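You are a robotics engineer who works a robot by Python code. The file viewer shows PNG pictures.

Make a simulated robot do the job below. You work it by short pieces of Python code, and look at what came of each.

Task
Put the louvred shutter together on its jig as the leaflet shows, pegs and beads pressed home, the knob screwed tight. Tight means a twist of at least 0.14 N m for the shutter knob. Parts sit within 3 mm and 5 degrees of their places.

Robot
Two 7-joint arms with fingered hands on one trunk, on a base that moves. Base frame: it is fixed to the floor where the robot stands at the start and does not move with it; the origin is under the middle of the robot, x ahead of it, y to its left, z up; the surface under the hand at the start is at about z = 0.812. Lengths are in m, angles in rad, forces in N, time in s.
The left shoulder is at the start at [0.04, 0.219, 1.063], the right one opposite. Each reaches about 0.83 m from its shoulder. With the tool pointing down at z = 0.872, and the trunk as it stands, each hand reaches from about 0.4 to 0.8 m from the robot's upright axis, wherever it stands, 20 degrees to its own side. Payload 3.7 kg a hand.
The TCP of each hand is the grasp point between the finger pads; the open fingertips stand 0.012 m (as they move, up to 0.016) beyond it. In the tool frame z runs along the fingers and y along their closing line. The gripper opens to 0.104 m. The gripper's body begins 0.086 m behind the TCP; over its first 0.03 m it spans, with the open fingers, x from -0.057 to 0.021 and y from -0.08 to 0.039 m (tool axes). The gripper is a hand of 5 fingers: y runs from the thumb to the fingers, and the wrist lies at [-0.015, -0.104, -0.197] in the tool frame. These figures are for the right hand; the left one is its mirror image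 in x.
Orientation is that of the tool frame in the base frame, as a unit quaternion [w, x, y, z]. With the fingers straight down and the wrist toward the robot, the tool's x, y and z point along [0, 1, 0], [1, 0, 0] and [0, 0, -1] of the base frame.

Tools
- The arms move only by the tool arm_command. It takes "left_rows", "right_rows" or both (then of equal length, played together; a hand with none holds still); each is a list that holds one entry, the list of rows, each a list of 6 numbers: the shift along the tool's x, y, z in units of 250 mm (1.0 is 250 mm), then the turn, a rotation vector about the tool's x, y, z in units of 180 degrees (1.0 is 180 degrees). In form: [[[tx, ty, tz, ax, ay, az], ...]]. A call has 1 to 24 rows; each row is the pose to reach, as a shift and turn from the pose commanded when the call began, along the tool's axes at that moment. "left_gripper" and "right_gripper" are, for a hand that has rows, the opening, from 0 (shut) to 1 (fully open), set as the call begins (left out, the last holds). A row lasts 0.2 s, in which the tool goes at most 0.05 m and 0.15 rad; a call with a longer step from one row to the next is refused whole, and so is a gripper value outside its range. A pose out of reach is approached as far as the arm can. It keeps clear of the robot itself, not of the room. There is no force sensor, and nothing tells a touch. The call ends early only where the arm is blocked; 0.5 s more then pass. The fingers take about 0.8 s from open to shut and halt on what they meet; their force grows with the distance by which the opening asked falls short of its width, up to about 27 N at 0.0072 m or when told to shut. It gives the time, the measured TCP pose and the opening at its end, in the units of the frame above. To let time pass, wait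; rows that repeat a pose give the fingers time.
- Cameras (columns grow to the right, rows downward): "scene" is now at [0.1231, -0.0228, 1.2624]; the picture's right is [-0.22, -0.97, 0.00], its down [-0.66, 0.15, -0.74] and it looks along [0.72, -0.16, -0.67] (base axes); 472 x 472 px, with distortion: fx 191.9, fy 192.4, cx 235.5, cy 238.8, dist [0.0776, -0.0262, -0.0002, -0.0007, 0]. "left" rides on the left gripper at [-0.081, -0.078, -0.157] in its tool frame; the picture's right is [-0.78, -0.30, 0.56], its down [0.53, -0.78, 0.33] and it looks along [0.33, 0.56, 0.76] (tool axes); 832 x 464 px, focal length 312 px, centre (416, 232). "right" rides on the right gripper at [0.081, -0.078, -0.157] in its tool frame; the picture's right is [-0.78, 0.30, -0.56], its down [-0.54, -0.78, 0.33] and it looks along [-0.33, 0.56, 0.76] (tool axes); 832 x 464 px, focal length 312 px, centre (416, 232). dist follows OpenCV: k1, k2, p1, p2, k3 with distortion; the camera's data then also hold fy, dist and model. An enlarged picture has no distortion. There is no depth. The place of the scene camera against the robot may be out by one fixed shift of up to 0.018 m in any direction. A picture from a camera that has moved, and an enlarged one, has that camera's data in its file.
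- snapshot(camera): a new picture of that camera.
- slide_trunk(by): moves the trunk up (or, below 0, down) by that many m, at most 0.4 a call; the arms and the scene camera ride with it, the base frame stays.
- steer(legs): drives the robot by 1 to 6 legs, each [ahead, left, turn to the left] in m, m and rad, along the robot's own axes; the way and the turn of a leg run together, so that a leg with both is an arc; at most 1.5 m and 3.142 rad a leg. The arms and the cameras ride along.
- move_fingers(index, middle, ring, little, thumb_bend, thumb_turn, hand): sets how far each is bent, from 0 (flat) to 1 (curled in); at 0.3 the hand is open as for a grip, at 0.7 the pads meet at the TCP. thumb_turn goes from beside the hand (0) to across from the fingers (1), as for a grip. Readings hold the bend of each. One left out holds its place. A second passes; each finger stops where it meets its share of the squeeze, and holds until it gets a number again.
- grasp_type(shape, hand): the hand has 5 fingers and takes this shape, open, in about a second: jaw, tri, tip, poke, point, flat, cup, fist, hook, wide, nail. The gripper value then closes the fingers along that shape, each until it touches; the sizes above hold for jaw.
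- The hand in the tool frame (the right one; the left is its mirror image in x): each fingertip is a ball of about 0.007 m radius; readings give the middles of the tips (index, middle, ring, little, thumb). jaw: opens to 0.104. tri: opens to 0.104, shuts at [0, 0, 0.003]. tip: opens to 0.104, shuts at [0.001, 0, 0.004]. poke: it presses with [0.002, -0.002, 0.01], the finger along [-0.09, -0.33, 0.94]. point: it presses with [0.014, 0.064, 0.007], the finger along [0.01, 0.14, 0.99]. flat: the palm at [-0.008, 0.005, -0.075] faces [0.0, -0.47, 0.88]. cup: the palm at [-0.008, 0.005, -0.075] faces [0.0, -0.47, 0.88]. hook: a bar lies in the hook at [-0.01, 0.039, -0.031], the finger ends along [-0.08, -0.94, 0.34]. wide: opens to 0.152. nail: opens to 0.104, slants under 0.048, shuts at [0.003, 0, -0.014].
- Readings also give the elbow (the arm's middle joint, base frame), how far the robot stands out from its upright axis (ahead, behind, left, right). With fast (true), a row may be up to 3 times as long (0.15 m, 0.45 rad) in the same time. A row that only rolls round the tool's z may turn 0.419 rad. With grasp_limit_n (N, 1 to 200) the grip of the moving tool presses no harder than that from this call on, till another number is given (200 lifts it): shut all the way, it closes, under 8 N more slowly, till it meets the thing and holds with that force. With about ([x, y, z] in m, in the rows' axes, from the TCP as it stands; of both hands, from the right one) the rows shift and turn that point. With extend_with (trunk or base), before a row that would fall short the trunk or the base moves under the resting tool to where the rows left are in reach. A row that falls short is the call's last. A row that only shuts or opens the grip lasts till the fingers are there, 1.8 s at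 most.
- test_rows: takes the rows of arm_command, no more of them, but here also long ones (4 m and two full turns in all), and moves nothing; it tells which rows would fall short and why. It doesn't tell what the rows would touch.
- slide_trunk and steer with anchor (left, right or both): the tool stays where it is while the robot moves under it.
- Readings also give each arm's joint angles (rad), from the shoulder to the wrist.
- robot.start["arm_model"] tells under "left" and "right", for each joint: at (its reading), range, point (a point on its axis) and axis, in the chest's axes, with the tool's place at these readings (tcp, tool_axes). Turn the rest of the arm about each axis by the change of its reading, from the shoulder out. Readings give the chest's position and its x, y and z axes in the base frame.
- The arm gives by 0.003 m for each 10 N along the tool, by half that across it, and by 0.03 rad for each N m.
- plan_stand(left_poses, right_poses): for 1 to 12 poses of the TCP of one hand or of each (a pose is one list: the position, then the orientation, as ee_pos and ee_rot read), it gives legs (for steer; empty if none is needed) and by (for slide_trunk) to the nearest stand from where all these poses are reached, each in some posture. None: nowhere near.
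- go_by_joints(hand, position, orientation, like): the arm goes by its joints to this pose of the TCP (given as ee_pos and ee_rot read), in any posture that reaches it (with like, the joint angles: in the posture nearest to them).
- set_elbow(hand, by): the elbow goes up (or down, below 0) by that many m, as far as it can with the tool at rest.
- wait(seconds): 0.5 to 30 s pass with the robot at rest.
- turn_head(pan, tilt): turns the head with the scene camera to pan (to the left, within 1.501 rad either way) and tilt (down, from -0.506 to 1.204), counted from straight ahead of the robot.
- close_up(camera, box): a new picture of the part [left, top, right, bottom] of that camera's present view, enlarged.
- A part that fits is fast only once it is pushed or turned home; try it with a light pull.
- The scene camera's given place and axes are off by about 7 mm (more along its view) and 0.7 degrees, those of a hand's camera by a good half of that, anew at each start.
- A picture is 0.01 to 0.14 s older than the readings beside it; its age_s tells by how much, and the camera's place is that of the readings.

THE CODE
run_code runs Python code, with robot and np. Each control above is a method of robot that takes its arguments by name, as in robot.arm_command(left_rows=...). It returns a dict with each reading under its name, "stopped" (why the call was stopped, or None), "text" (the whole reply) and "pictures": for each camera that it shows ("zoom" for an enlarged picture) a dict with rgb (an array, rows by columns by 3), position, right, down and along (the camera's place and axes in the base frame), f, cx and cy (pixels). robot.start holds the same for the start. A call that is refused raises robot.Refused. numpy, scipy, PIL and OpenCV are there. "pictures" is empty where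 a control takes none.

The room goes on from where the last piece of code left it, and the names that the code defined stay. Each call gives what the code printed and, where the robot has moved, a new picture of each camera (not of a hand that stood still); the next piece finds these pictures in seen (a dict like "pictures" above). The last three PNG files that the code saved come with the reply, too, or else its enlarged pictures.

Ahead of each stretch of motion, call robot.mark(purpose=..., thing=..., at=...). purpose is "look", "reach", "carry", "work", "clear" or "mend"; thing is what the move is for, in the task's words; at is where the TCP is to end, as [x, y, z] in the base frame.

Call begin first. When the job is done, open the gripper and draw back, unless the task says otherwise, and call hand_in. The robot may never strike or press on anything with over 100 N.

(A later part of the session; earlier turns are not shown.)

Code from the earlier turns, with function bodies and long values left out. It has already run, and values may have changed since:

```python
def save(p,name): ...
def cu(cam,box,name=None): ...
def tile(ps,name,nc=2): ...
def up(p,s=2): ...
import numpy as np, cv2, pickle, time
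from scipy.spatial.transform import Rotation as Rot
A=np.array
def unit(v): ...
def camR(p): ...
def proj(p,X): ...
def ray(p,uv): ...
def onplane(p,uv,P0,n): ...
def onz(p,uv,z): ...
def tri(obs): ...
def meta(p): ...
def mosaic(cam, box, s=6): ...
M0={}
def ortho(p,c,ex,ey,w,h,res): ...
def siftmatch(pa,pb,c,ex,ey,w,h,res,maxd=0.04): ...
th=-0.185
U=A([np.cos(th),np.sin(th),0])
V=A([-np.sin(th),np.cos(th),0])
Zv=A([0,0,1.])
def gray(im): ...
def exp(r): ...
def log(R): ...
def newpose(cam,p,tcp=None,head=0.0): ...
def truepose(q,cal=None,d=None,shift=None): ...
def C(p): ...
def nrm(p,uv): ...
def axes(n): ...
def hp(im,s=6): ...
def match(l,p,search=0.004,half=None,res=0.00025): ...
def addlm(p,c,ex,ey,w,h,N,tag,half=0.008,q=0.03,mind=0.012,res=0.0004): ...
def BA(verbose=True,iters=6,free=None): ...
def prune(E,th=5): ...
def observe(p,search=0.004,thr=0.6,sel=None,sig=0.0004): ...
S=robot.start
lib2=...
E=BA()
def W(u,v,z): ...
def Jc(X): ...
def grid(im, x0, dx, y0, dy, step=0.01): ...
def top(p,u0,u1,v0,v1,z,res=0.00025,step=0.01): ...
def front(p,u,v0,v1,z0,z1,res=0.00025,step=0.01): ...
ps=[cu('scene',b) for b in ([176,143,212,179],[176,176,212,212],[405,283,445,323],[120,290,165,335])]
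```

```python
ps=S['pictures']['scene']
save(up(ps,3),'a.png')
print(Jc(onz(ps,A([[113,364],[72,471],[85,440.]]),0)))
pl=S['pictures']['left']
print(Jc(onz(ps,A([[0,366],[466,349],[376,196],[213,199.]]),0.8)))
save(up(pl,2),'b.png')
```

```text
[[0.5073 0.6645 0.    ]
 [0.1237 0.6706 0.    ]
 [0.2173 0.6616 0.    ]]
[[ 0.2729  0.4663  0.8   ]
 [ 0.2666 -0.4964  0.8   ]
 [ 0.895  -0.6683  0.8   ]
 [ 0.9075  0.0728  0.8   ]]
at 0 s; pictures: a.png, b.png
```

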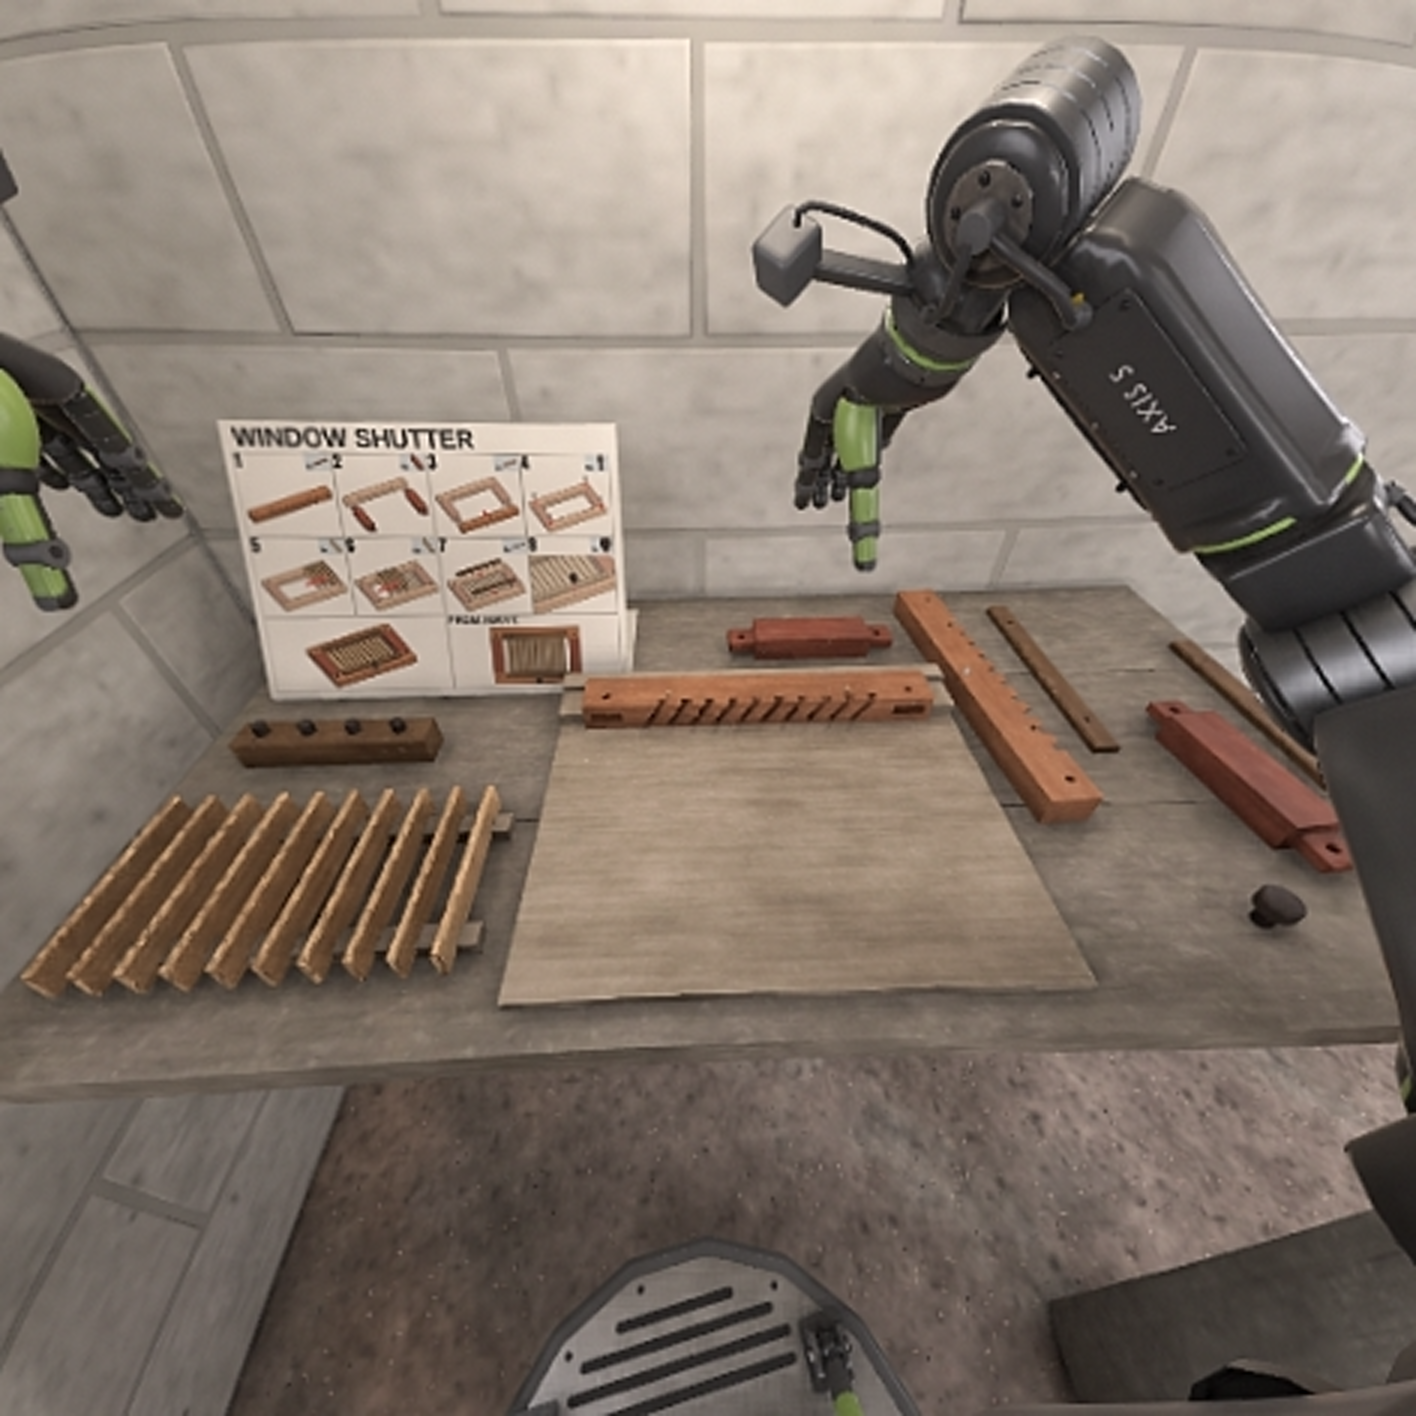

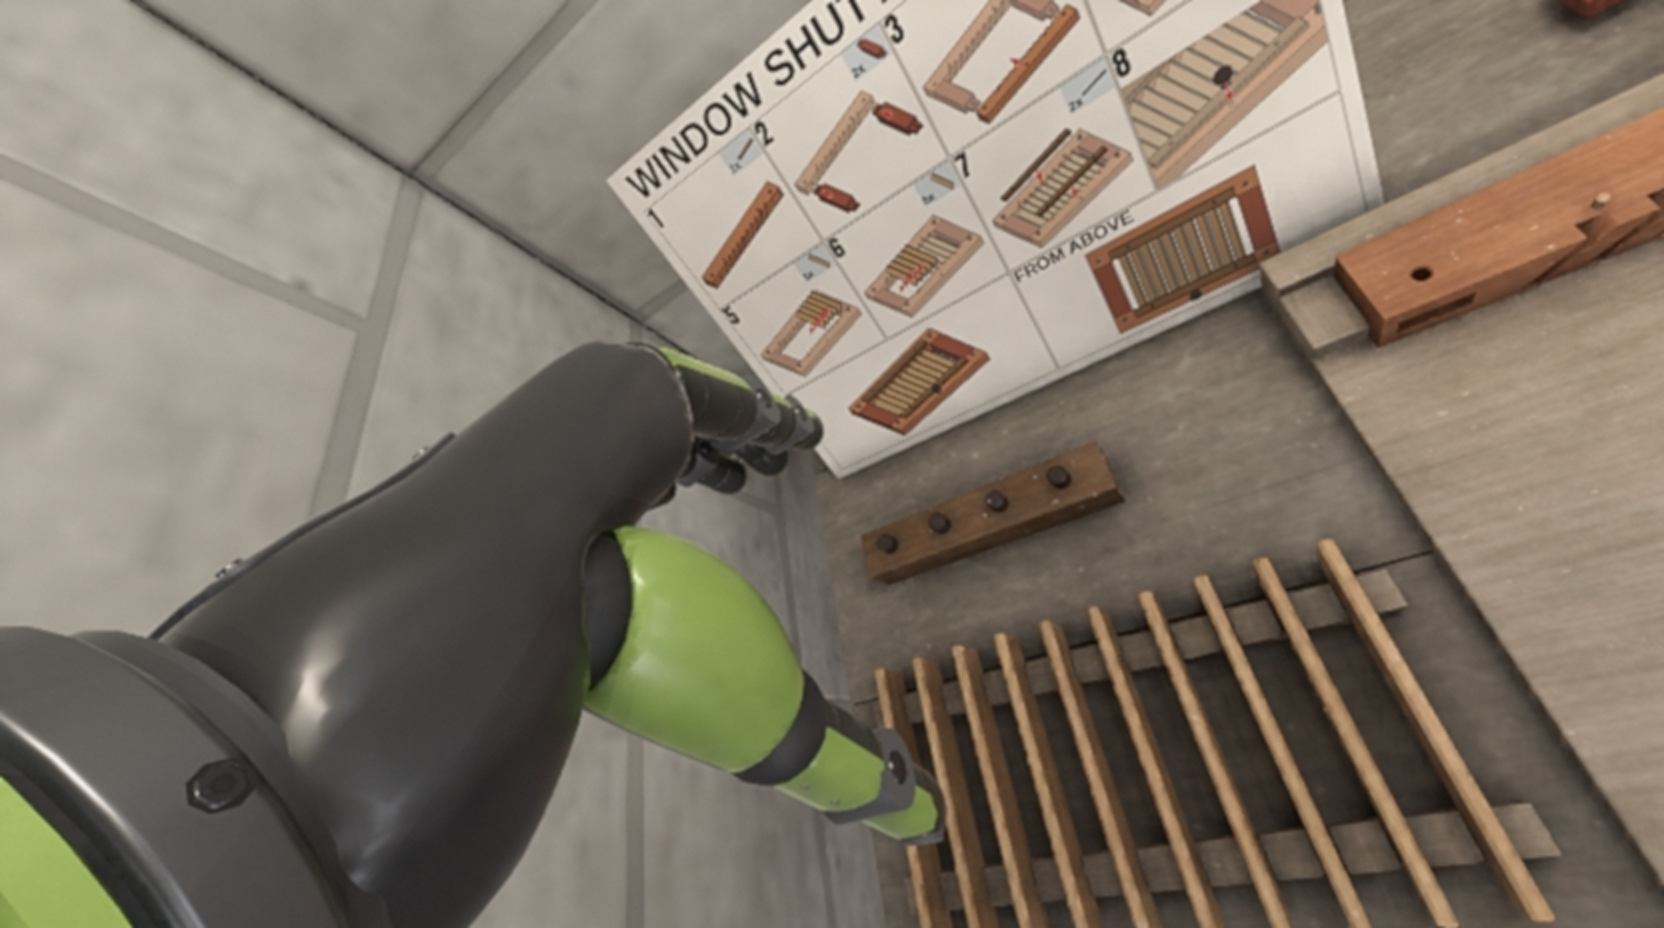

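```python
X,e=tri([(ps,[22,110]),(pl,[206,88])]);print(Jc(X),e)
p=cu('scene',[320,340,472,472]); save(up(p,2),'a.png')
for z in (0,0.1,0.2,0.3,0.4): print(z,Jc(onz(ps,A([[350,434],[420,404],[360,467.],[236,413]]),z)))
am=S['arm_model']
ARM={}
for h in('left','right'):
    m=am[h]; ARM[h]=dict(q0=A(m['at']),rng=A(m['range']),pt=A(m['point']),ax=A([unit(a) for a in m['axis']]),tcp=A(m['tcp']),R=A(m['tool_axes']).T)
def rodr(a,t):
    K=A([[0,-a[2],a[1]],[a[2],0,-a[0]],[-a[1],a[0],0]]);return np.eye(3)+np.sin(t)*K+(1-np.cos(t))*K@K
def fk(h,q):
    m=ARM[h];R=np.eye(3);t=np.zeros(3);P=[];Ax=[]
    for i in range(7):
        P.append(R@m['pt'][i]+t);Ax.append(R@m['ax'][i])
        Ri=rodr(m['ax'][i],q[i]-m['q0'][i]); t=t+R@(m['pt'][i]-Ri@m['pt'][i]);R=R@Ri
    return R@m['tcp']+t,R@m['R'],A(P),A(Ax)
print(fk('right',ARM['right']['q0'])[1])
def ik(h,p,R,q,elbz=None,it=60):
    q=A(q,float).copy();m=ARM[h];lo,hi=m['rng'][:,0]+0.03,m['rng'][:,1]-0.03;mid=(lo+hi)/2
    for _ in range(it):
        t,Rr,P,Ax=fk(h,q);e=np.r_[p-t,0.3*log(R@Rr.T)]
        J=np.r_[np.cross(Ax,t-P).T,0.3*Ax.T]
        Jp=J.T@np.linalg.inv(J@J.T+1e-4*np.eye(6))
        s=(q-mid)/(hi-mid)
        dq=Jp@e+(np.eye(7)-Jp@J)@(-0.15*s**5)
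        dq*=min(1,0.3/abs(dq).max()); q=np.clip(q+dq,lo,hi)
    t,Rr,P,Ax=fk(h,q)
    return q,np.linalg.norm(p-t)+0.3*np.linalg.norm(log(R@Rr.T)),P
def Rtool(yaw,tilt=0,pitch=0):
    # yaw: heading of tool y in the bench frame (0 = away from the robot, + = left); tool down
    R=np.stack([V,U,-Zv],1); R=exp([0,0,yaw])@R
    return R@exp([tilt,0,0])@exp([0,pitch,0])
def quat(R): x,y,z,w=Rot.from_matrix(R).as_quat(); return [w,x,y,z]
def qR(q): return Rot.from_quat([q[1],q[2],q[3],q[0]]).as_matrix()
print(Jc(Rtool(-np.pi/2,0.61).T))
```

```text
[1.0131 0.7385 1.11  ] [0.0005 0.0005]
0 [[ 0.1883 -0.52    0.    ]
 [ 0.2793 -0.9104  0.    ]
 [ 0.0901 -0.5164  0.    ]
 [ 0.2735 -0.0092  0.    ]]
0.1 [[ 0.1833 -0.4788  0.1   ]
 [ 0.2671 -0.8382  0.1   ]
 [ 0.0929 -0.4755  0.1   ]
 [ 0.2618 -0.0085  0.1   ]]
0.2 [[ 0.1783 -0.4376  0.2   ]
 [ 0.2549 -0.7661  0.2   ]
 [ 0.0957 -0.4346  0.2   ]
 [ 0.25   -0.0077  0.2   ]]
0.3 [[ 0.1733 -0.3964  0.3   ]
 [ 0.2427 -0.694   0.3   ]
 [ 0.0984 -0.3936  0.3   ]
 [ 0.2383 -0.007   0.3   ]]
0.4 [[ 0.1683 -0.3552  0.4   ]
 [ 0.2305 -0.6218  0.4   ]
 [ 0.1012 -0.3527  0.4   ]
 [ 0.2265 -0.0062  0.4   ]]
[[-0.0004  1.      0.0033]
 [ 1.      0.0004  0.0003]
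 [ 0.0003  0.0033 -1.    ]]
[[ 1.      0.      0.    ]
 [ 0.     -0.8196 -0.5729]
 [-0.      0.5729 -0.8196]]
at 0 s; pictures: a.png
```

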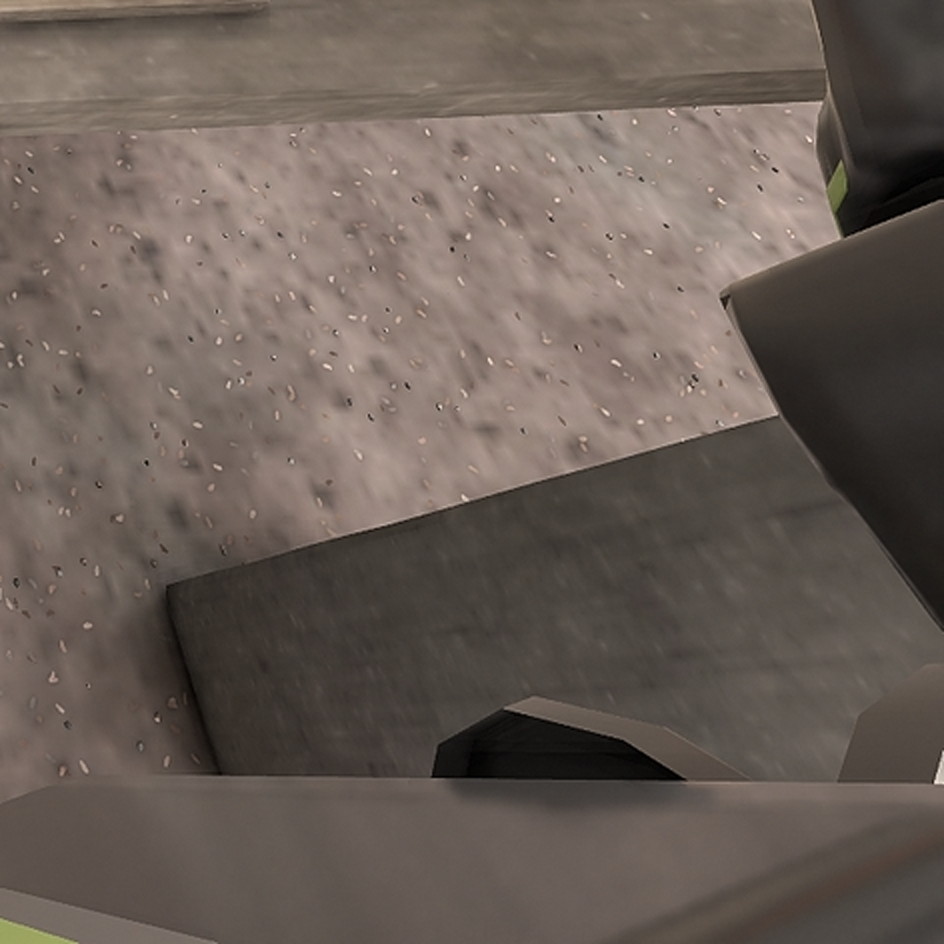

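```python
d2r=np.pi/180
def chest(bu,bv,hd,tz): return W(bu,bv,1.0628+tz), exp([0,0,th+hd])
rng=np.random.default_rng(0)
def arm_scan(h,p,R,st):
    # all postures by wrist point + swivel, crude: random restarts
    c,Rc=chest(*st); pl=Rc.T@(p-c); Rl=Rc.T@R; best=None
    for k in range(5):
        q0=ARM[h]['q0'].copy()
        if k: q0[4:]=rng.uniform(-2,2,3); q0[2]=rng.uniform(-1.8,0.3)
        q,e,P=ik(h,pl,Rl,q0,it=40)
        m=ARM[h]['rng']; mg=np.minimum(q-m[:,0],m[:,1]-q).min()
        sc=mg if e<0.002 else -e
        if best is None or sc>best[0]: best=(sc,q,Jc(c+Rc@P[3]))
        if sc>0.25: break
    return best
JOB={'railA pick':('right',(0.772,-0.163,0.82),0,0),'railA in':('right',(0.534,0.094,0.832),90,0),
'railB pick':('right',(0.511,-0.547,0.82),95,0),'railB in':('right',(0.49,-0.246,0.832),90,0),
'st pick -':('right',(0.666,-0.345,0.82),-85,0),'st in 0':('right',(0.39,-0.076,0.832),0,0),
'st pick +':('right',(0.666,-0.345,0.82),95,0),'st in 180':('right',(0.39,-0.076,0.832),180,0),
'bead1':('right',(0.70,-0.45,0.805),90,0),'bead2':('right',(0.61,-0.65,0.805),90,0),'beadfar':('right',(0.622,-0.076,0.85),0,0),
'knob':('right',(0.37,-0.47,0.83),45,0),
'peg4':('left',(0.5925,0.4435,0.845),0,0),'holeFR':('left',(0.625,-0.246,0.88),-45,0),'holeNR':('left',(0.443,-0.246,0.88),-45,0),
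'slat1':('left',(0.424,0.194,0.83),-90,0),'slat10':('left',(0.424,0.473,0.83),-90,0),'slot1':('left',(0.534,0.03,0.845),-90,35),'slot10':('left',(0.534,-0.204,0.845),-90,35),'slot10up':('left',(0.534,-0.23,0.88),-90,35)}
for st in [(0,0,0.185,0),(0.05,-0.05,0,0),(0.07,-0.1,0,0.05),(0.07,-0.1,-0.2,0.05),(0.07,-0.15,-0.1,0.1)]:
    print(st)
    for k,(h,p,y,t_) in JOB.items():
        b=arm_scan(h,W(*p),Rtool(y*d2r,t_*d2r),st); print('  %-11s %.3f'%(k,b[0]),np.round(b[1],2),np.round(b[2],2))
```

```text
[ 0.37 -0.34  1.06]
  st in 0     0.050 [ 1.65  0.79 -1.81  2.46 -2.29  1.61 -1.25] [ 0.35 -0.37  1.08]
  st pick +   -0.052 [ 1.49  0.59 -1.25  0.06 -1.25  1.76  1.19] [ 0.38 -0.32  1.05]
  st in 180   0.254 [ 1.49  0.63 -1.57  1.65  2.11 -1.75 -1.89] [ 0.37 -0.33  1.04]
  bead1       -0.133 [ 1.5   0.72 -1.38  0.06 -1.07  1.76  1.17] [ 0.36 -0.35  1.05]
  bead2       -0.204 [ 1.44  1.13 -0.79  0.36 -1.62  1.98  1.11] [ 0.28 -0.46  1.06]
  beadfar     0.705 [ 1.59  0.68 -1.66  1.59 -2.16  1.23 -1.92] [ 0.37 -0.34  1.07]
  knob        0.443 [-0.61  0.96  1.05  1.77 -1.5   1.56  2.29] [ 0.04 -0.49  0.92]
  peg4        0.853 [ 1.2   0.69 -0.89  1.07  1.08 -1.15  0.05] [0.2  0.45 0.98]
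  holeFR      -0.247 [ 1.56 -0.37 -1.49  0.36 -1.67  0.97  2.97] [0.3  0.14 1.06]
  holeNR      -0.068 [ 1.59 -0.37 -1.55  1.1   1.2  -1.06  0.67] [0.3  0.14 1.07]
  slat1       0.591 [ 1.14  0.68 -1.05  1.62  1.76 -1.42 -0.93] [0.2  0.45 0.96]
  slat10      0.413 [ 1.59  0.91 -1.77  0.89 -0.82  1.59  1.32] [0.16 0.5  1.06]
  slot1       0.126 [ 1.54 -0.28 -1.47  0.6   1.49 -1.59 -0.88] [0.31 0.17 1.06]
  slot10      -0.347 [ 1.57 -0.37 -1.56  0.36  1.57 -1.52 -0.64] [0.3  0.14 1.06]
  slot10up    -0.352 [ 1.66 -0.37 -1.61  0.42 -1.45  1.51  2.56] [0.3  0.14 1.09]
(0.05, -0.05, 0, 0)
  railA pick  0.515 [ 1.52  0.17 -1.68  0.68 -1.89  0.92 -2.49] [ 0.4  -0.3   1.05]
  railA in    0.394 [ 1.23 -0.01 -1.13  1.18  1.4  -1.26 -0.54] [ 0.39 -0.25  0.97]
  railB pick  0.213 [ 1.38  1.02 -1.35  0.67  2.06 -1.79 -1.96] [ 0.27 -0.53  1.03]
  railB in    0.784 [ 1.61  1.01 -1.74  1.73 -1.02  1.05  2.11] [ 0.27 -0.53  1.07]
  st pick -   0.347 [ 1.63  0.4  -1.9   0.98 -1.92  1.66 -1.07] [ 0.39 -0.38  1.08]
  st in 0     0.147 [ 1.84  0.29 -1.94  2.37 -2.16  1.52 -0.98] [ 0.39 -0.34  1.14]
  st pick +   -0.025 [ 1.41  0.44 -1.08  0.36  1.75 -1.69 -1.73] [ 0.38 -0.39  1.03]
  st in 180   0.415 [ 1.63  0.27 -1.76  1.58 -0.9   1.59  1.25] [ 0.4  -0.33  1.08]
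  bead1       -0.086 [ 1.48  0.46 -1.21  0.06 -1.29  1.72  1.21] [ 0.38 -0.39  1.05]
  bead2       -0.126 [ 1.5   0.78 -1.15  0.09  1.7  -1.88 -2.17] [ 0.33 -0.48  1.06]
  beadfar     0.733 [ 1.66  0.33 -1.75  1.54 -2.12  1.23 -1.79] [ 0.39 -0.35  1.09]
  knob        0.504 [-0.43  1.01  0.75  2.01  1.61 -1.5  -0.67] [ 0.04 -0.55  0.91]
  peg4        0.904 [ 0.9   1.19 -0.71  1.39  1.25 -1.1   0.08] [0.2  0.46 1.  ]
  holeFR      0.159 [ 1.48 -0.24 -1.31  0.79  1.16 -1.08  0.25] [0.39 0.07 1.04]
  holeNR      0.339 [ 1.51 -0.06 -1.47  1.66  1.   -1.29  0.98] [0.4  0.13 1.05]
  slat1       0.564 [ 0.76  1.15 -0.71  1.95  1.85 -1.38 -0.93] [0.2  0.45 0.97]
  slat10      0.351 [ 1.47  1.39 -1.58  1.11  2.22 -1.66 -1.86] [0.16 0.48 1.06]
  slot1       0.469 [ 1.58  0.33 -1.58  1.41  1.6  -1.54 -0.49] [0.39 0.25 1.07]
  slot10      -0.124 [ 1.56 -0.37 -1.53  0.42  1.55 -1.56 -0.63] [0.38 0.04 1.06]
  slot10up    -0.134 [ 1.69 -0.37 -1.73  0.48 -1.31  1.55  2.56] [0.37 0.04 1.1 ]
(0.07, -0.1, 0, 0.05)
  railA pick  0.497 [ 1.46  0.1  -1.74  0.72 -1.98  0.88 -2.3 ] [ 0.42 -0.33  1.07]
  railA in    0.263 [ 1.14 -0.14 -1.16  1.07  1.29 -1.17 -0.54] [ 0.39 -0.26  0.99]
  railB pick  0.368 [ 1.03  1.11 -1.03  1.04 -1.17  1.64  1.36] [ 0.25 -0.6   1.04]
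  railB in    0.620 [ 0.8   0.78 -0.79  1.82  1.55 -1.39 -0.79] [ 0.29 -0.53  0.96]
  st pick -   0.354 [ 1.56  0.33 -1.92  1.05 -1.92  1.65 -0.91] [ 0.41 -0.41  1.1 ]
  st in 0     0.269 [ 1.75  0.04 -2.03  2.24 -2.22  1.53 -0.82] [ 0.42 -0.31  1.16]
  st pick +   0.405 [ 1.39  0.42 -1.48  0.44 -1.01  1.5   1.43] [ 0.4  -0.43  1.06]
  st in 180   0.492 [ 1.63  0.09 -1.93  1.51 -0.84  1.4   1.22] [ 0.43 -0.33  1.13]
  bead1       -0.057 [ 1.3   0.51 -1.01  0.36  1.71 -1.61 -1.78] [ 0.38 -0.46  1.05]
  bead2       -0.086 [ 1.34  0.86 -1.36  0.36 -1.08  1.71  1.08] [ 0.32 -0.55  1.07]
  beadfar     0.592 [ 1.59  0.19 -1.81  1.5  -2.2   1.22 -1.64] [ 0.42 -0.36  1.12]
  knob        0.340 [-0.01  2.06 -0.75  2.17 -0.3   0.26  1.61] [ 0.12 -0.61  1.25]
  peg4        1.050 [ 0.74  1.24 -0.67  1.27  1.37 -0.96 -0.1 ] [0.2  0.41 1.04]
  holeFR      0.372 [ 1.32 -0.03 -1.29  1.14  1.01 -1.11  0.36] [0.42 0.09 1.04]
  holeNR      0.490 [ 1.34  0.09 -1.48  1.88  0.83 -1.34  1.01] [0.42 0.13 1.04]
  slat1       0.608 [ 0.47  1.26 -0.56  1.91  1.87 -1.31 -1.16] [0.17 0.42 1.03]
  slat10      0.333 [ 1.31  1.34 -1.56  0.85 -0.89  1.67  1.04] [0.2  0.42 1.09]
  slot1       0.505 [ 1.45  0.49 -1.55  1.58  1.48 -1.5  -0.49] [0.39 0.25 1.08]
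  slot10      0.169 [ 1.45 -0.23 -1.54  0.91  1.46 -1.51 -0.43] [0.41 0.03 1.08]
  slot10up    0.066 [ 1.54 -0.34 -1.57  0.77  1.56 -1.53 -0.46] [ 0.4  -0.    1.11]
(0.07, -0.1, -0.2, 0.05)
  railA pick  -0.025 [ 1.37 -0.37 -1.32  0.1   0.98 -0.81  0.4 ] [ 0.37 -0.25  1.06]
  railA in    -0.036 [ 1.29 -0.37 -1.4   0.75  1.61 -1.06 -0.75] [ 0.36 -0.25  1.04]
  railB pick  0.270 [ 1.2   0.73 -1.07  0.75  1.82 -1.74 -1.85] [ 0.26 -0.56  1.03]
  railB in    0.865 [ 1.25  0.63 -1.39  1.62  1.81 -1.14 -0.91] [ 0.28 -0.54  1.03]
  st pick -   0.361 [ 1.49 -0.04 -1.86  0.64 -1.98  1.6  -1.13] [ 0.38 -0.35  1.08]
  st in 0     0.325 [ 1.7  -0.08 -1.96  2.13 -2.25  1.48 -0.99] [ 0.38 -0.34  1.15]
  st pick +   -0.037 [ 1.41  0.03 -1.3   0.07  1.93 -1.59 -1.86] [ 0.37 -0.38  1.07]
  st in 180   0.278 [ 1.46 -0.12 -1.72  1.29 -1.03  1.64  1.2 ] [ 0.38 -0.33  1.08]
  bead1       -0.102 [ 1.42  0.16 -2.34  0.06 -0.13  1.56  1.19] [ 0.36 -0.42  1.05]
  bead2       -0.114 [ 1.42  0.48 -1.22  0.06 -1.34  1.77  0.97] [ 0.32 -0.51  1.08]
  beadfar     0.327 [ 1.57 -0.07 -1.8   1.28 -2.14  1.14 -1.78] [ 0.38 -0.34  1.11]
  knob        0.447 [ 1.26  1.51 -1.56  2.07 -1.37  0.75  2.53] [ 0.04 -0.64  1.1 ]
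  peg4        0.892 [ 0.69  1.67 -1.04  1.4   1.79 -0.61 -0.12] [0.21 0.42 1.13]
  holeFR      0.649 [ 1.25  0.25 -1.21  1.4   0.92 -1.21  0.5 ] [0.46 0.11 1.02]
  holeNR      0.478 [ 1.33  0.29 -1.47  2.04  0.8  -1.42  1.14] [0.46 0.12 1.04]
  slat1       0.485 [ 0.68  1.73 -1.09  2.03  2.21 -0.92 -1.4 ] [0.2  0.42 1.15]
  slat10      0.412 [ 1.04  1.65 -1.48  0.97  2.41 -1.6  -2.19] [0.21 0.42 1.12]
  slot1       0.487 [ 1.4   0.79 -1.49  1.78  1.46 -1.52 -0.38] [0.42 0.27 1.07]
  slot10      0.476 [ 1.46  0.07 -1.56  1.21  1.47 -1.5  -0.24] [0.46 0.05 1.08]
  slot10up    0.389 [ 1.53 -0.01 -1.56  1.1   1.54 -1.53 -0.25] [0.46 0.02 1.1 ]
(0.07, -0.15, -0.1, 0.1)
  railA pick  -0.028 [ 1.29 -0.37 -1.49  0.06  1.04 -0.74  0.54] [ 0.38 -0.27  1.09]
  railA in    -0.111 [ 1.2  -0.37 -1.38  0.55  1.55 -0.98 -0.81] [ 0.37 -0.27  1.06]
  railB pick  0.554 [ 1.13  0.93 -1.31  1.05  2.04 -1.45 -1.76] [ 0.25 -0.63  1.08]
  railB in    0.794 [ 0.93  0.58 -1.11  1.66  1.51 -1.21 -0.8 ] [ 0.29 -0.55  1.01]
  st pick -   0.387 [ 1.4  -0.01 -1.87  0.67 -2.    1.6  -0.99] [ 0.4  -0.38  1.11]
  st in 0     0.235 [ 1.55 -0.17 -2.03  1.97 -2.33  1.53 -0.93] [ 0.4  -0.33  1.15]
  st pick +   -0.017 [ 1.33  0.05 -1.45  0.06 -1.05  1.48  1.29] [ 0.39 -0.4   1.09]
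  st in 180   0.241 [ 1.25 -0.16 -1.6   1.17  1.88 -1.68 -1.89] [ 0.38 -0.33  1.06]
  bead1       -0.074 [ 1.3   0.19 -0.65  0.06  1.27 -1.52 -1.92] [ 0.39 -0.45  1.1 ]
  bead2       -0.074 [ 1.3   0.53 -1.06  0.06  1.7  -1.7  -2.18] [ 0.34 -0.54  1.1 ]
  beadfar     0.285 [ 1.48 -0.12 -1.85  1.19 -2.23  1.13 -1.68] [ 0.4  -0.35  1.13]
  knob        0.330 [-0.72  2.07 -0.11  2.18  0.68  0.01  0.68] [ 0.17 -0.66  1.26]
  peg4        1.026 [ 0.55  1.34 -0.67  1.06  1.69 -0.76 -0.39] [0.22 0.36 1.1 ]
  holeFR      0.642 [ 1.14  0.24 -1.19  1.38  0.88 -1.12  0.37] [0.42 0.09 1.04]
  holeNR      0.449 [ 1.1   0.35 -1.41  2.06  0.65 -1.38  0.95] [0.41 0.13 1.03]
  slat1       0.712 [ 0.3   1.54 -0.72  1.8   2.15 -1.03 -1.54] [0.18 0.38 1.15]
  slat10      -0.004 [ 1.09  1.14 -1.66  0.14 -0.7   1.84  0.61] [0.29 0.33 1.09]
  slot1       0.529 [ 1.25  0.75 -1.44  1.69  1.35 -1.48 -0.54] [0.38 0.24 1.09]
  slot10      0.482 [ 1.34  0.08 -1.54  1.22  1.36 -1.47 -0.32] [0.44 0.04 1.09]
  slot10up    0.406 [ 1.42  0.   -1.55  1.16  1.44 -1.49 -0.31] [0.44 0.01 1.12]
at 0 s; pictures: none, as the robot has not moved
```

```python
def swivel_ik(h,pl,Rl,branch):
    # scan elbow swivel, return best margin within a wrist branch
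    m=ARM[h];best=(-9,None,None)
    for q3 in(-1.9,-1.3,-0.7):
        q0=m['q0'].copy();q0[2]=q3;q0[5]=1.3*branch
        q0[4]=-1.9 if branch>0 else 1.25; q0[6]=-1.3 if branch>0 else 0.0
        q,e,P=ik(h,pl,Rl,q0,it=25)
        mg=np.minimum(q-m['rng'][:,0],m['rng'][:,1]-q).min()
        sc=mg if e<0.002 else -e
        if np.sign(q[5])==branch and sc>best[0]: best=(sc,q,P)
        if best[0]>0.35: break
    return best
JOB={'railA pick':('left',(0.772,-0.163,0.82),0,0),'railA in':('left',(0.534,0.094,0.832),-90,0),
'railB pick':('right',(0.511,-0.547,0.82),-85,0),'railB in':('right',(0.49,-0.246,0.832),-90,0),
'st pick -':('right',(0.666,-0.345,0.82),-85,0),'st up':('right',(0.666,-0.345,0.88),-85,0),'st in 0':('right',(0.39,-0.076,0.832),0,0),
'bead1':('right',(0.70,-0.45,0.805),-90,0),'bead2':('right',(0.61,-0.65,0.805),-90,0),'beadfar':('right',(0.622,-0.076,0.85),0,0),
'knob':('right',(0.37,-0.47,0.83),-20,0),
'peg4':('left',(0.5925,0.4435,0.845),0,0),'holeFR':('left',(0.625,-0.246,0.88),-45,0),
'slat1':('left',(0.424,0.194,0.83),-90,0),'slat10':('left',(0.424,0.473,0.83),-90,0),'slot10up':('left',(0.534,-0.23,0.88),-90,35)}
def evalst(st,job,v=False):
    c,Rc=chest(*st);o=[]
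    for k,(h,p,y,t_) in job.items():
        b=swivel_ik(h,Rc.T@(W(*p)-c),Rc.T@Rtool(y*d2r,t_*d2r),1 if h=='right' else -1);o.append(b[0])
        if v: print('  %-11s %.3f'%(k,b[0]),np.round(b[1],2) if b[1] is not None else None,np.round(Jc(c+Rc@b[2][3]),2) if b[1] is not None else None)
    return A(o)
t=time.time();res=[]
for bu in(0.06,0.10):
  for bv in(-0.06,-0.12):
    for hd in(0,-0.12,-0.24):
      for tz in(0,0.06,0.12):
        o=evalst((bu,bv,hd,tz),JOB);res.append((o.min(),(bu,bv,hd,tz),np.round(o,2)))
res.sort(key=lambda r:-r[0])
print(list(JOB),time.time()-t)
for r in res[:12]:print(r)
evalst(res[0][1],JOB,True)
```

```text
['railA pick', 'railA in', 'railB pick', 'railB in', 'st pick -', 'st up', 'st in 0', 'bead1', 'bead2', 'beadfar', 'knob', 'peg4', 'holeFR', 'slat1', 'slat10', 'slot10up'] 26.202229022979736
(np.float64(0.0782941663208172), (0.1, -0.06, -0.24, 0), array([0.54, 0.52, 0.39, 0.32, 0.37, 0.32, 0.19, 0.34, 0.64, 0.44, 0.08, 0.71, 0.65, 0.25, 0.39, 0.33]))
(np.float64(0.07007181641848526), (0.1, -0.06, -0.12, 0.06), array([0.26, 0.66, 0.44, 0.32, 0.41, 0.35, 0.17, 0.54, 0.7 , 0.57, 0.07, 0.91, 0.48, 0.36, 0.52, 0.15]))
(np.float64(-0.006775807083173253), (0.1, -0.06, -0.24, 0.06), array([ 0.51,  0.57,  0.47,  0.33,  0.43,  0.37,  0.24, -0.01,  0.66,  0.42,  0.13,  0.75,  0.65,  0.3 ,  0.48,  0.33]))
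(np.float64(-0.010026990667453193), (0.1, -0.06, -0.12, 0.12), array([ 0.14,  0.74,  0.54,  0.33,  0.48,  0.41,  0.27,  0.38,  0.73,  0.53, -0.01,  0.95,  0.46,  0.45,  0.41,  0.14]))
(np.float64(-0.010198597058464601), (0.1, -0.12, -0.24, 0.06), array([ 0.72,  0.62,  0.41,  0.31,  0.36,  0.33,  0.21,  0.16,  0.63,  0.26, -0.01,  0.77,  0.83,  0.43,  0.36,  0.54]))
(np.float64(-0.013937770000640944), (0.1, -0.06, -0.12, 0), array([ 0.31,  0.62,  0.34,  0.3 ,  0.35,  0.3 ,  0.12,  0.45,  0.6 ,  0.59, -0.01,  0.87,  0.48,  0.32,  0.36,  0.15]))
(np.float64(-0.01571079919934723), (0.06, -0.12, -0.12, 0.06), array([ 0.32,  0.87,  0.41,  0.3 ,  0.41,  0.34,  0.35, -0.02,  0.65,  0.35,  0.05,  1.02,  0.62,  0.62,  0.31,  0.32]))
(np.float64(-0.015819877824918414), (0.06, -0.06, -0.12, 0), array([-0.02,  0.8 ,  0.39,  0.29,  0.38,  0.32,  0.22, -0.01,  0.63,  0.54,  0.11,  1.02,  0.43,  0.45,  0.36,  0.06]))
(np.float64(-0.02117153904537123), (0.1, -0.12, -0.24, 0.12), array([ 0.67,  0.7 ,  0.48,  0.31,  0.31,  0.36,  0.22, -0.02,  0.69,  0.24,  0.03,  0.74,  0.82,  0.52,  0.18,  0.53]))
(np.float64(-0.021346402106318402), (0.1, -0.06, -0.24, 0.12), array([ 0.45,  0.65,  0.57,  0.34,  0.44,  0.43,  0.33, -0.02,  0.44,  0.4 ,  0.13,  0.84,  0.63,  0.39,  0.44,  0.32]))
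(np.float64(-0.02586698888633503), (0.06, -0.12, -0.12, 0), array([ 0.38,  0.81,  0.33,  0.28,  0.34,  0.27,  0.35, -0.01,  0.55,  0.36, -0.03,  1.04,  0.62,  0.57,  0.19,  0.32]))
(np.float64(-0.027377705897688287), (0.06, -0.06, -0.12, 0.06), array([-0.03,  0.84,  0.48,  0.31,  0.45,  0.38,  0.27, -0.02,  0.5 ,  0.52,  0.17,  1.01,  0.42,  0.5 ,  0.49,  0.06]))
  railA pick  0.543 [ 1.47  0.14 -1.55  0.93  0.91 -1.22  1.16] [0.5  0.09 1.03]
  railA in    0.522 [ 1.38  1.33 -1.47  1.99  1.95 -1.03 -0.81] [0.35 0.42 1.05]
  railB pick  0.393 [ 1.72  0.92 -1.92  1.68 -2.09  1.61 -1.09] [ 0.23 -0.56  1.09]
  railB in    0.317 [ 1.92  0.14 -2.08  1.78 -1.49  1.69 -0.3 ] [ 0.37 -0.38  1.16]
  st pick -   0.371 [ 1.65  0.11 -1.95  0.95 -1.85  1.64 -1.06] [ 0.39 -0.37  1.08]
  st up       0.316 [ 1.77  0.12 -1.96  0.96 -1.77  1.69 -1.11] [ 0.38 -0.37  1.12]
  st in 0     0.187 [ 1.82  0.03 -1.86  2.33 -2.15  1.53 -0.99] [ 0.39 -0.34  1.14]
  bead1       0.339 [ 1.52  0.04 -1.86  0.37 -1.97  1.5  -1.41] [ 0.39 -0.35  1.04]
  bead2       0.639 [ 1.57  0.6  -1.85  0.8  -2.03  1.37 -1.5 ] [ 0.31 -0.51  1.06]
  beadfar     0.439 [ 1.72  0.04 -1.81  1.5  -2.05  1.17 -1.75] [ 0.39 -0.35  1.11]
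  knob        0.078 [ 0.77  1.63 -0.96  2.43 -2.26  1.08 -2.01] [ 0.01 -0.59  1.07]
  peg4        0.713 [ 1.55  1.85 -1.63  1.69  1.5  -0.85  0.1 ] [0.2  0.46 1.06]
  holeFR      0.648 [ 1.56  0.25 -1.51  1.46  1.13 -1.13  0.75] [0.51 0.13 1.06]
  slat1       0.250 [ 0.82  1.88 -1.11  2.26  2.21 -0.9  -1.22] [0.21 0.45 1.12]
  slat10      0.390 [ 1.36  1.92 -1.59  1.35  2.29 -1.62 -1.96] [0.18 0.46 1.08]
  slot10up    0.332 [ 1.65 -0.07 -1.57  1.1   1.65 -1.57 -0.16] [0.48 0.03 1.09]
at 0 s; pictures: none, as the robot has not moved
```

```python
robot.mark(purpose='look',thing='furniture beside the bench',at=S['right_ee_pos'])
r=robot.turn_head(pan=-1.2,tilt=0.6); print(r['text']); ST=r
p=r['pictures']['scene']; print(meta(p))
im=up(p,3)
for z in np.arange(0,1.3,0.1):
    q=(proj(p,W(0.188,-0.52,z))*3).astype(int); cv2.circle(im,tuple(map(int,q)),4,(255,0,0),-1); cv2.putText(im,'%.1f'%z,(int(q[0])+5,int(q[1])),0,0.5,(255,255,0),1)
save(im,'a.png')
```

```text
clock: 1.6
left_ee_pos: [0.5345, 0.2508, 1.0951]
left_ee_rot: [0.0, 0.707, 0.707, 0.0]
left_grip_width: 0.1036
left_shape: jaw
left_bend: [0.3, 0.3, 0.3, 0.3, 0.3, 0.97]
left_fingertips: [[-0.0062, 0.0579, 0.0035], [0.0107, 0.0589, 0.0038], [0.0284, 0.0597, 0.0003], [0.0431, 0.0566, -0.0193], [-0.0005, -0.0593, 0.0024]]
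left_joint angles: [1.574, 0.695, -0.747, 1.6, 1.072, -1.918, 0.613]
left_elbow: [0.2911, 0.4109, 1.0783]
right_ee_pos: [0.5437, -0.2209, 1.0621]
right_ee_rot: [-0.001, 0.707, 0.707, -0.001]
right_grip_width: 0.1037
right_shape: jaw
right_bend: [0.3, 0.3, 0.3, 0.3, 0.3, 0.97]
right_fingertips: [[0.0059, 0.0578, 0.0033], [-0.0112, 0.0592, 0.0044], [-0.0286, 0.0583, 0.0], [-0.0425, 0.0571, -0.0191], [-0.0001, -0.0593, 0.0016]]
right_joint angles: [1.573, 0.7, -0.892, 1.648, -2.042, 1.81, -2.419]
right_elbow: [0.2907, -0.4152, 1.0757]
trunk travel left (down, up): [-0.3, 0.171]
robot x, y, heading: [-0.0028, 0.0001, 0.0]
stands out: [0.62, 0.398, 0.491, 0.491]
chest position: [0.0028, 0.0006, 1.0628]
chest axes: [[1.0, 0.0, -0.0022], [0.0, 1.0, 0.0], [0.0022, 0.0, 1.0]]
head pan, tilt: [-1.203, 0.602]
Traceback (most recent call last):
  File "code16", line 4, in <module>
    p=r['pictures']['scene']; print(meta(p))
      ~~~~~~~~~~~~~^^^^^^^^^
KeyError: 'scene'
at 2 s; pictures: scene
```

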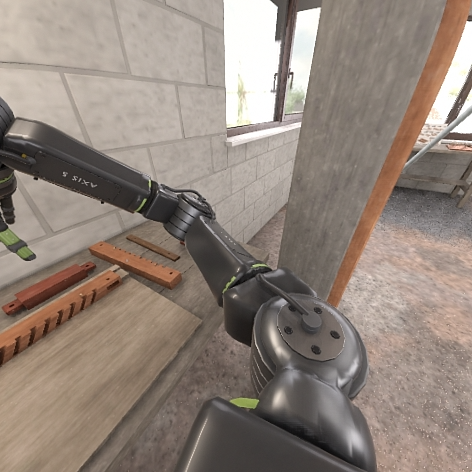

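```python
p=seen['scene']; ps2=dict(p); ps2['pid']=newpose('scene',p); ps1=dict(ps); ps1['pid']=0
print(meta(p))
print(Jc(onz(C(ps1),A([[349.5,433.5],[360,466.]]),0)))
for uv in ([322,5],[298,150],[277,268],[445,5],[400,130],[328,300],[468,5],[345,290]):
    d=ray(C(ps2),uv); dj=Jc(d); c=Jc(C(ps2)['position']); print(uv,'cam',c,'at v=-0.52',c+dj*(-0.52-c[1])/dj[1])
d=ray(C(ps1),[420,404]); dj=Jc(d); c=Jc(C(ps1)['position']); print(c,c+dj*(-0.52-c[1])/dj[1])
save(up(p,3),'a.png')
```

```text
{'position': array([ 0.0624, -0.1025,  1.2769]), 'right': array([-0.9327, -0.3605,  0.0021]), 'down': array([-0.2059,  0.528 , -0.8239]), 'along': array([ 0.2959, -0.7689, -0.5668]), 'f': 191.9, 'cx': 235.5, 'cy': 238.8, 'fy': 192.4, 'dist': array([ 0.0776, -0.0262, -0.0002, -0.0007,  0.    ]), 'model': 'radial', 'age_s': 0.031}
[[ 0.1993 -0.5166  0.    ]
 [ 0.1027 -0.5155  0.    ]]
[322, 5] cam [ 0.0796 -0.0899  1.2749] at v=-0.52 [ 0.1989 -0.52    1.3887]
[298, 150] cam [ 0.0796 -0.0899  1.2749] at v=-0.52 [ 0.1966 -0.52    1.2009]
[277, 268] cam [ 0.0796 -0.0899  1.2749] at v=-0.52 [ 0.1987 -0.52    0.8788]
[445, 5] cam [ 0.0796 -0.0899  1.2749] at v=-0.52 [ 0.0509 -0.52    1.3731]
[400, 130] cam [ 0.0796 -0.0899  1.2749] at v=-0.52 [ 0.0481 -0.52    1.2392]
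[328, 300] cam [ 0.0796 -0.0899  1.2749] at v=-0.52 [ 0.0482 -0.52    0.8368]
[468, 5] cam [ 0.0796 -0.0899  1.2749] at v=-0.52 [ 0.026  -0.52    1.3744]
[345, 290] cam [ 0.0796 -0.0899  1.2749] at v=-0.52 [ 0.0226 -0.52    0.8926]
[ 0.1248 -0.0005  1.2604] [ 0.2186 -0.52    0.5381]
at 2 s; pictures: a.png
```

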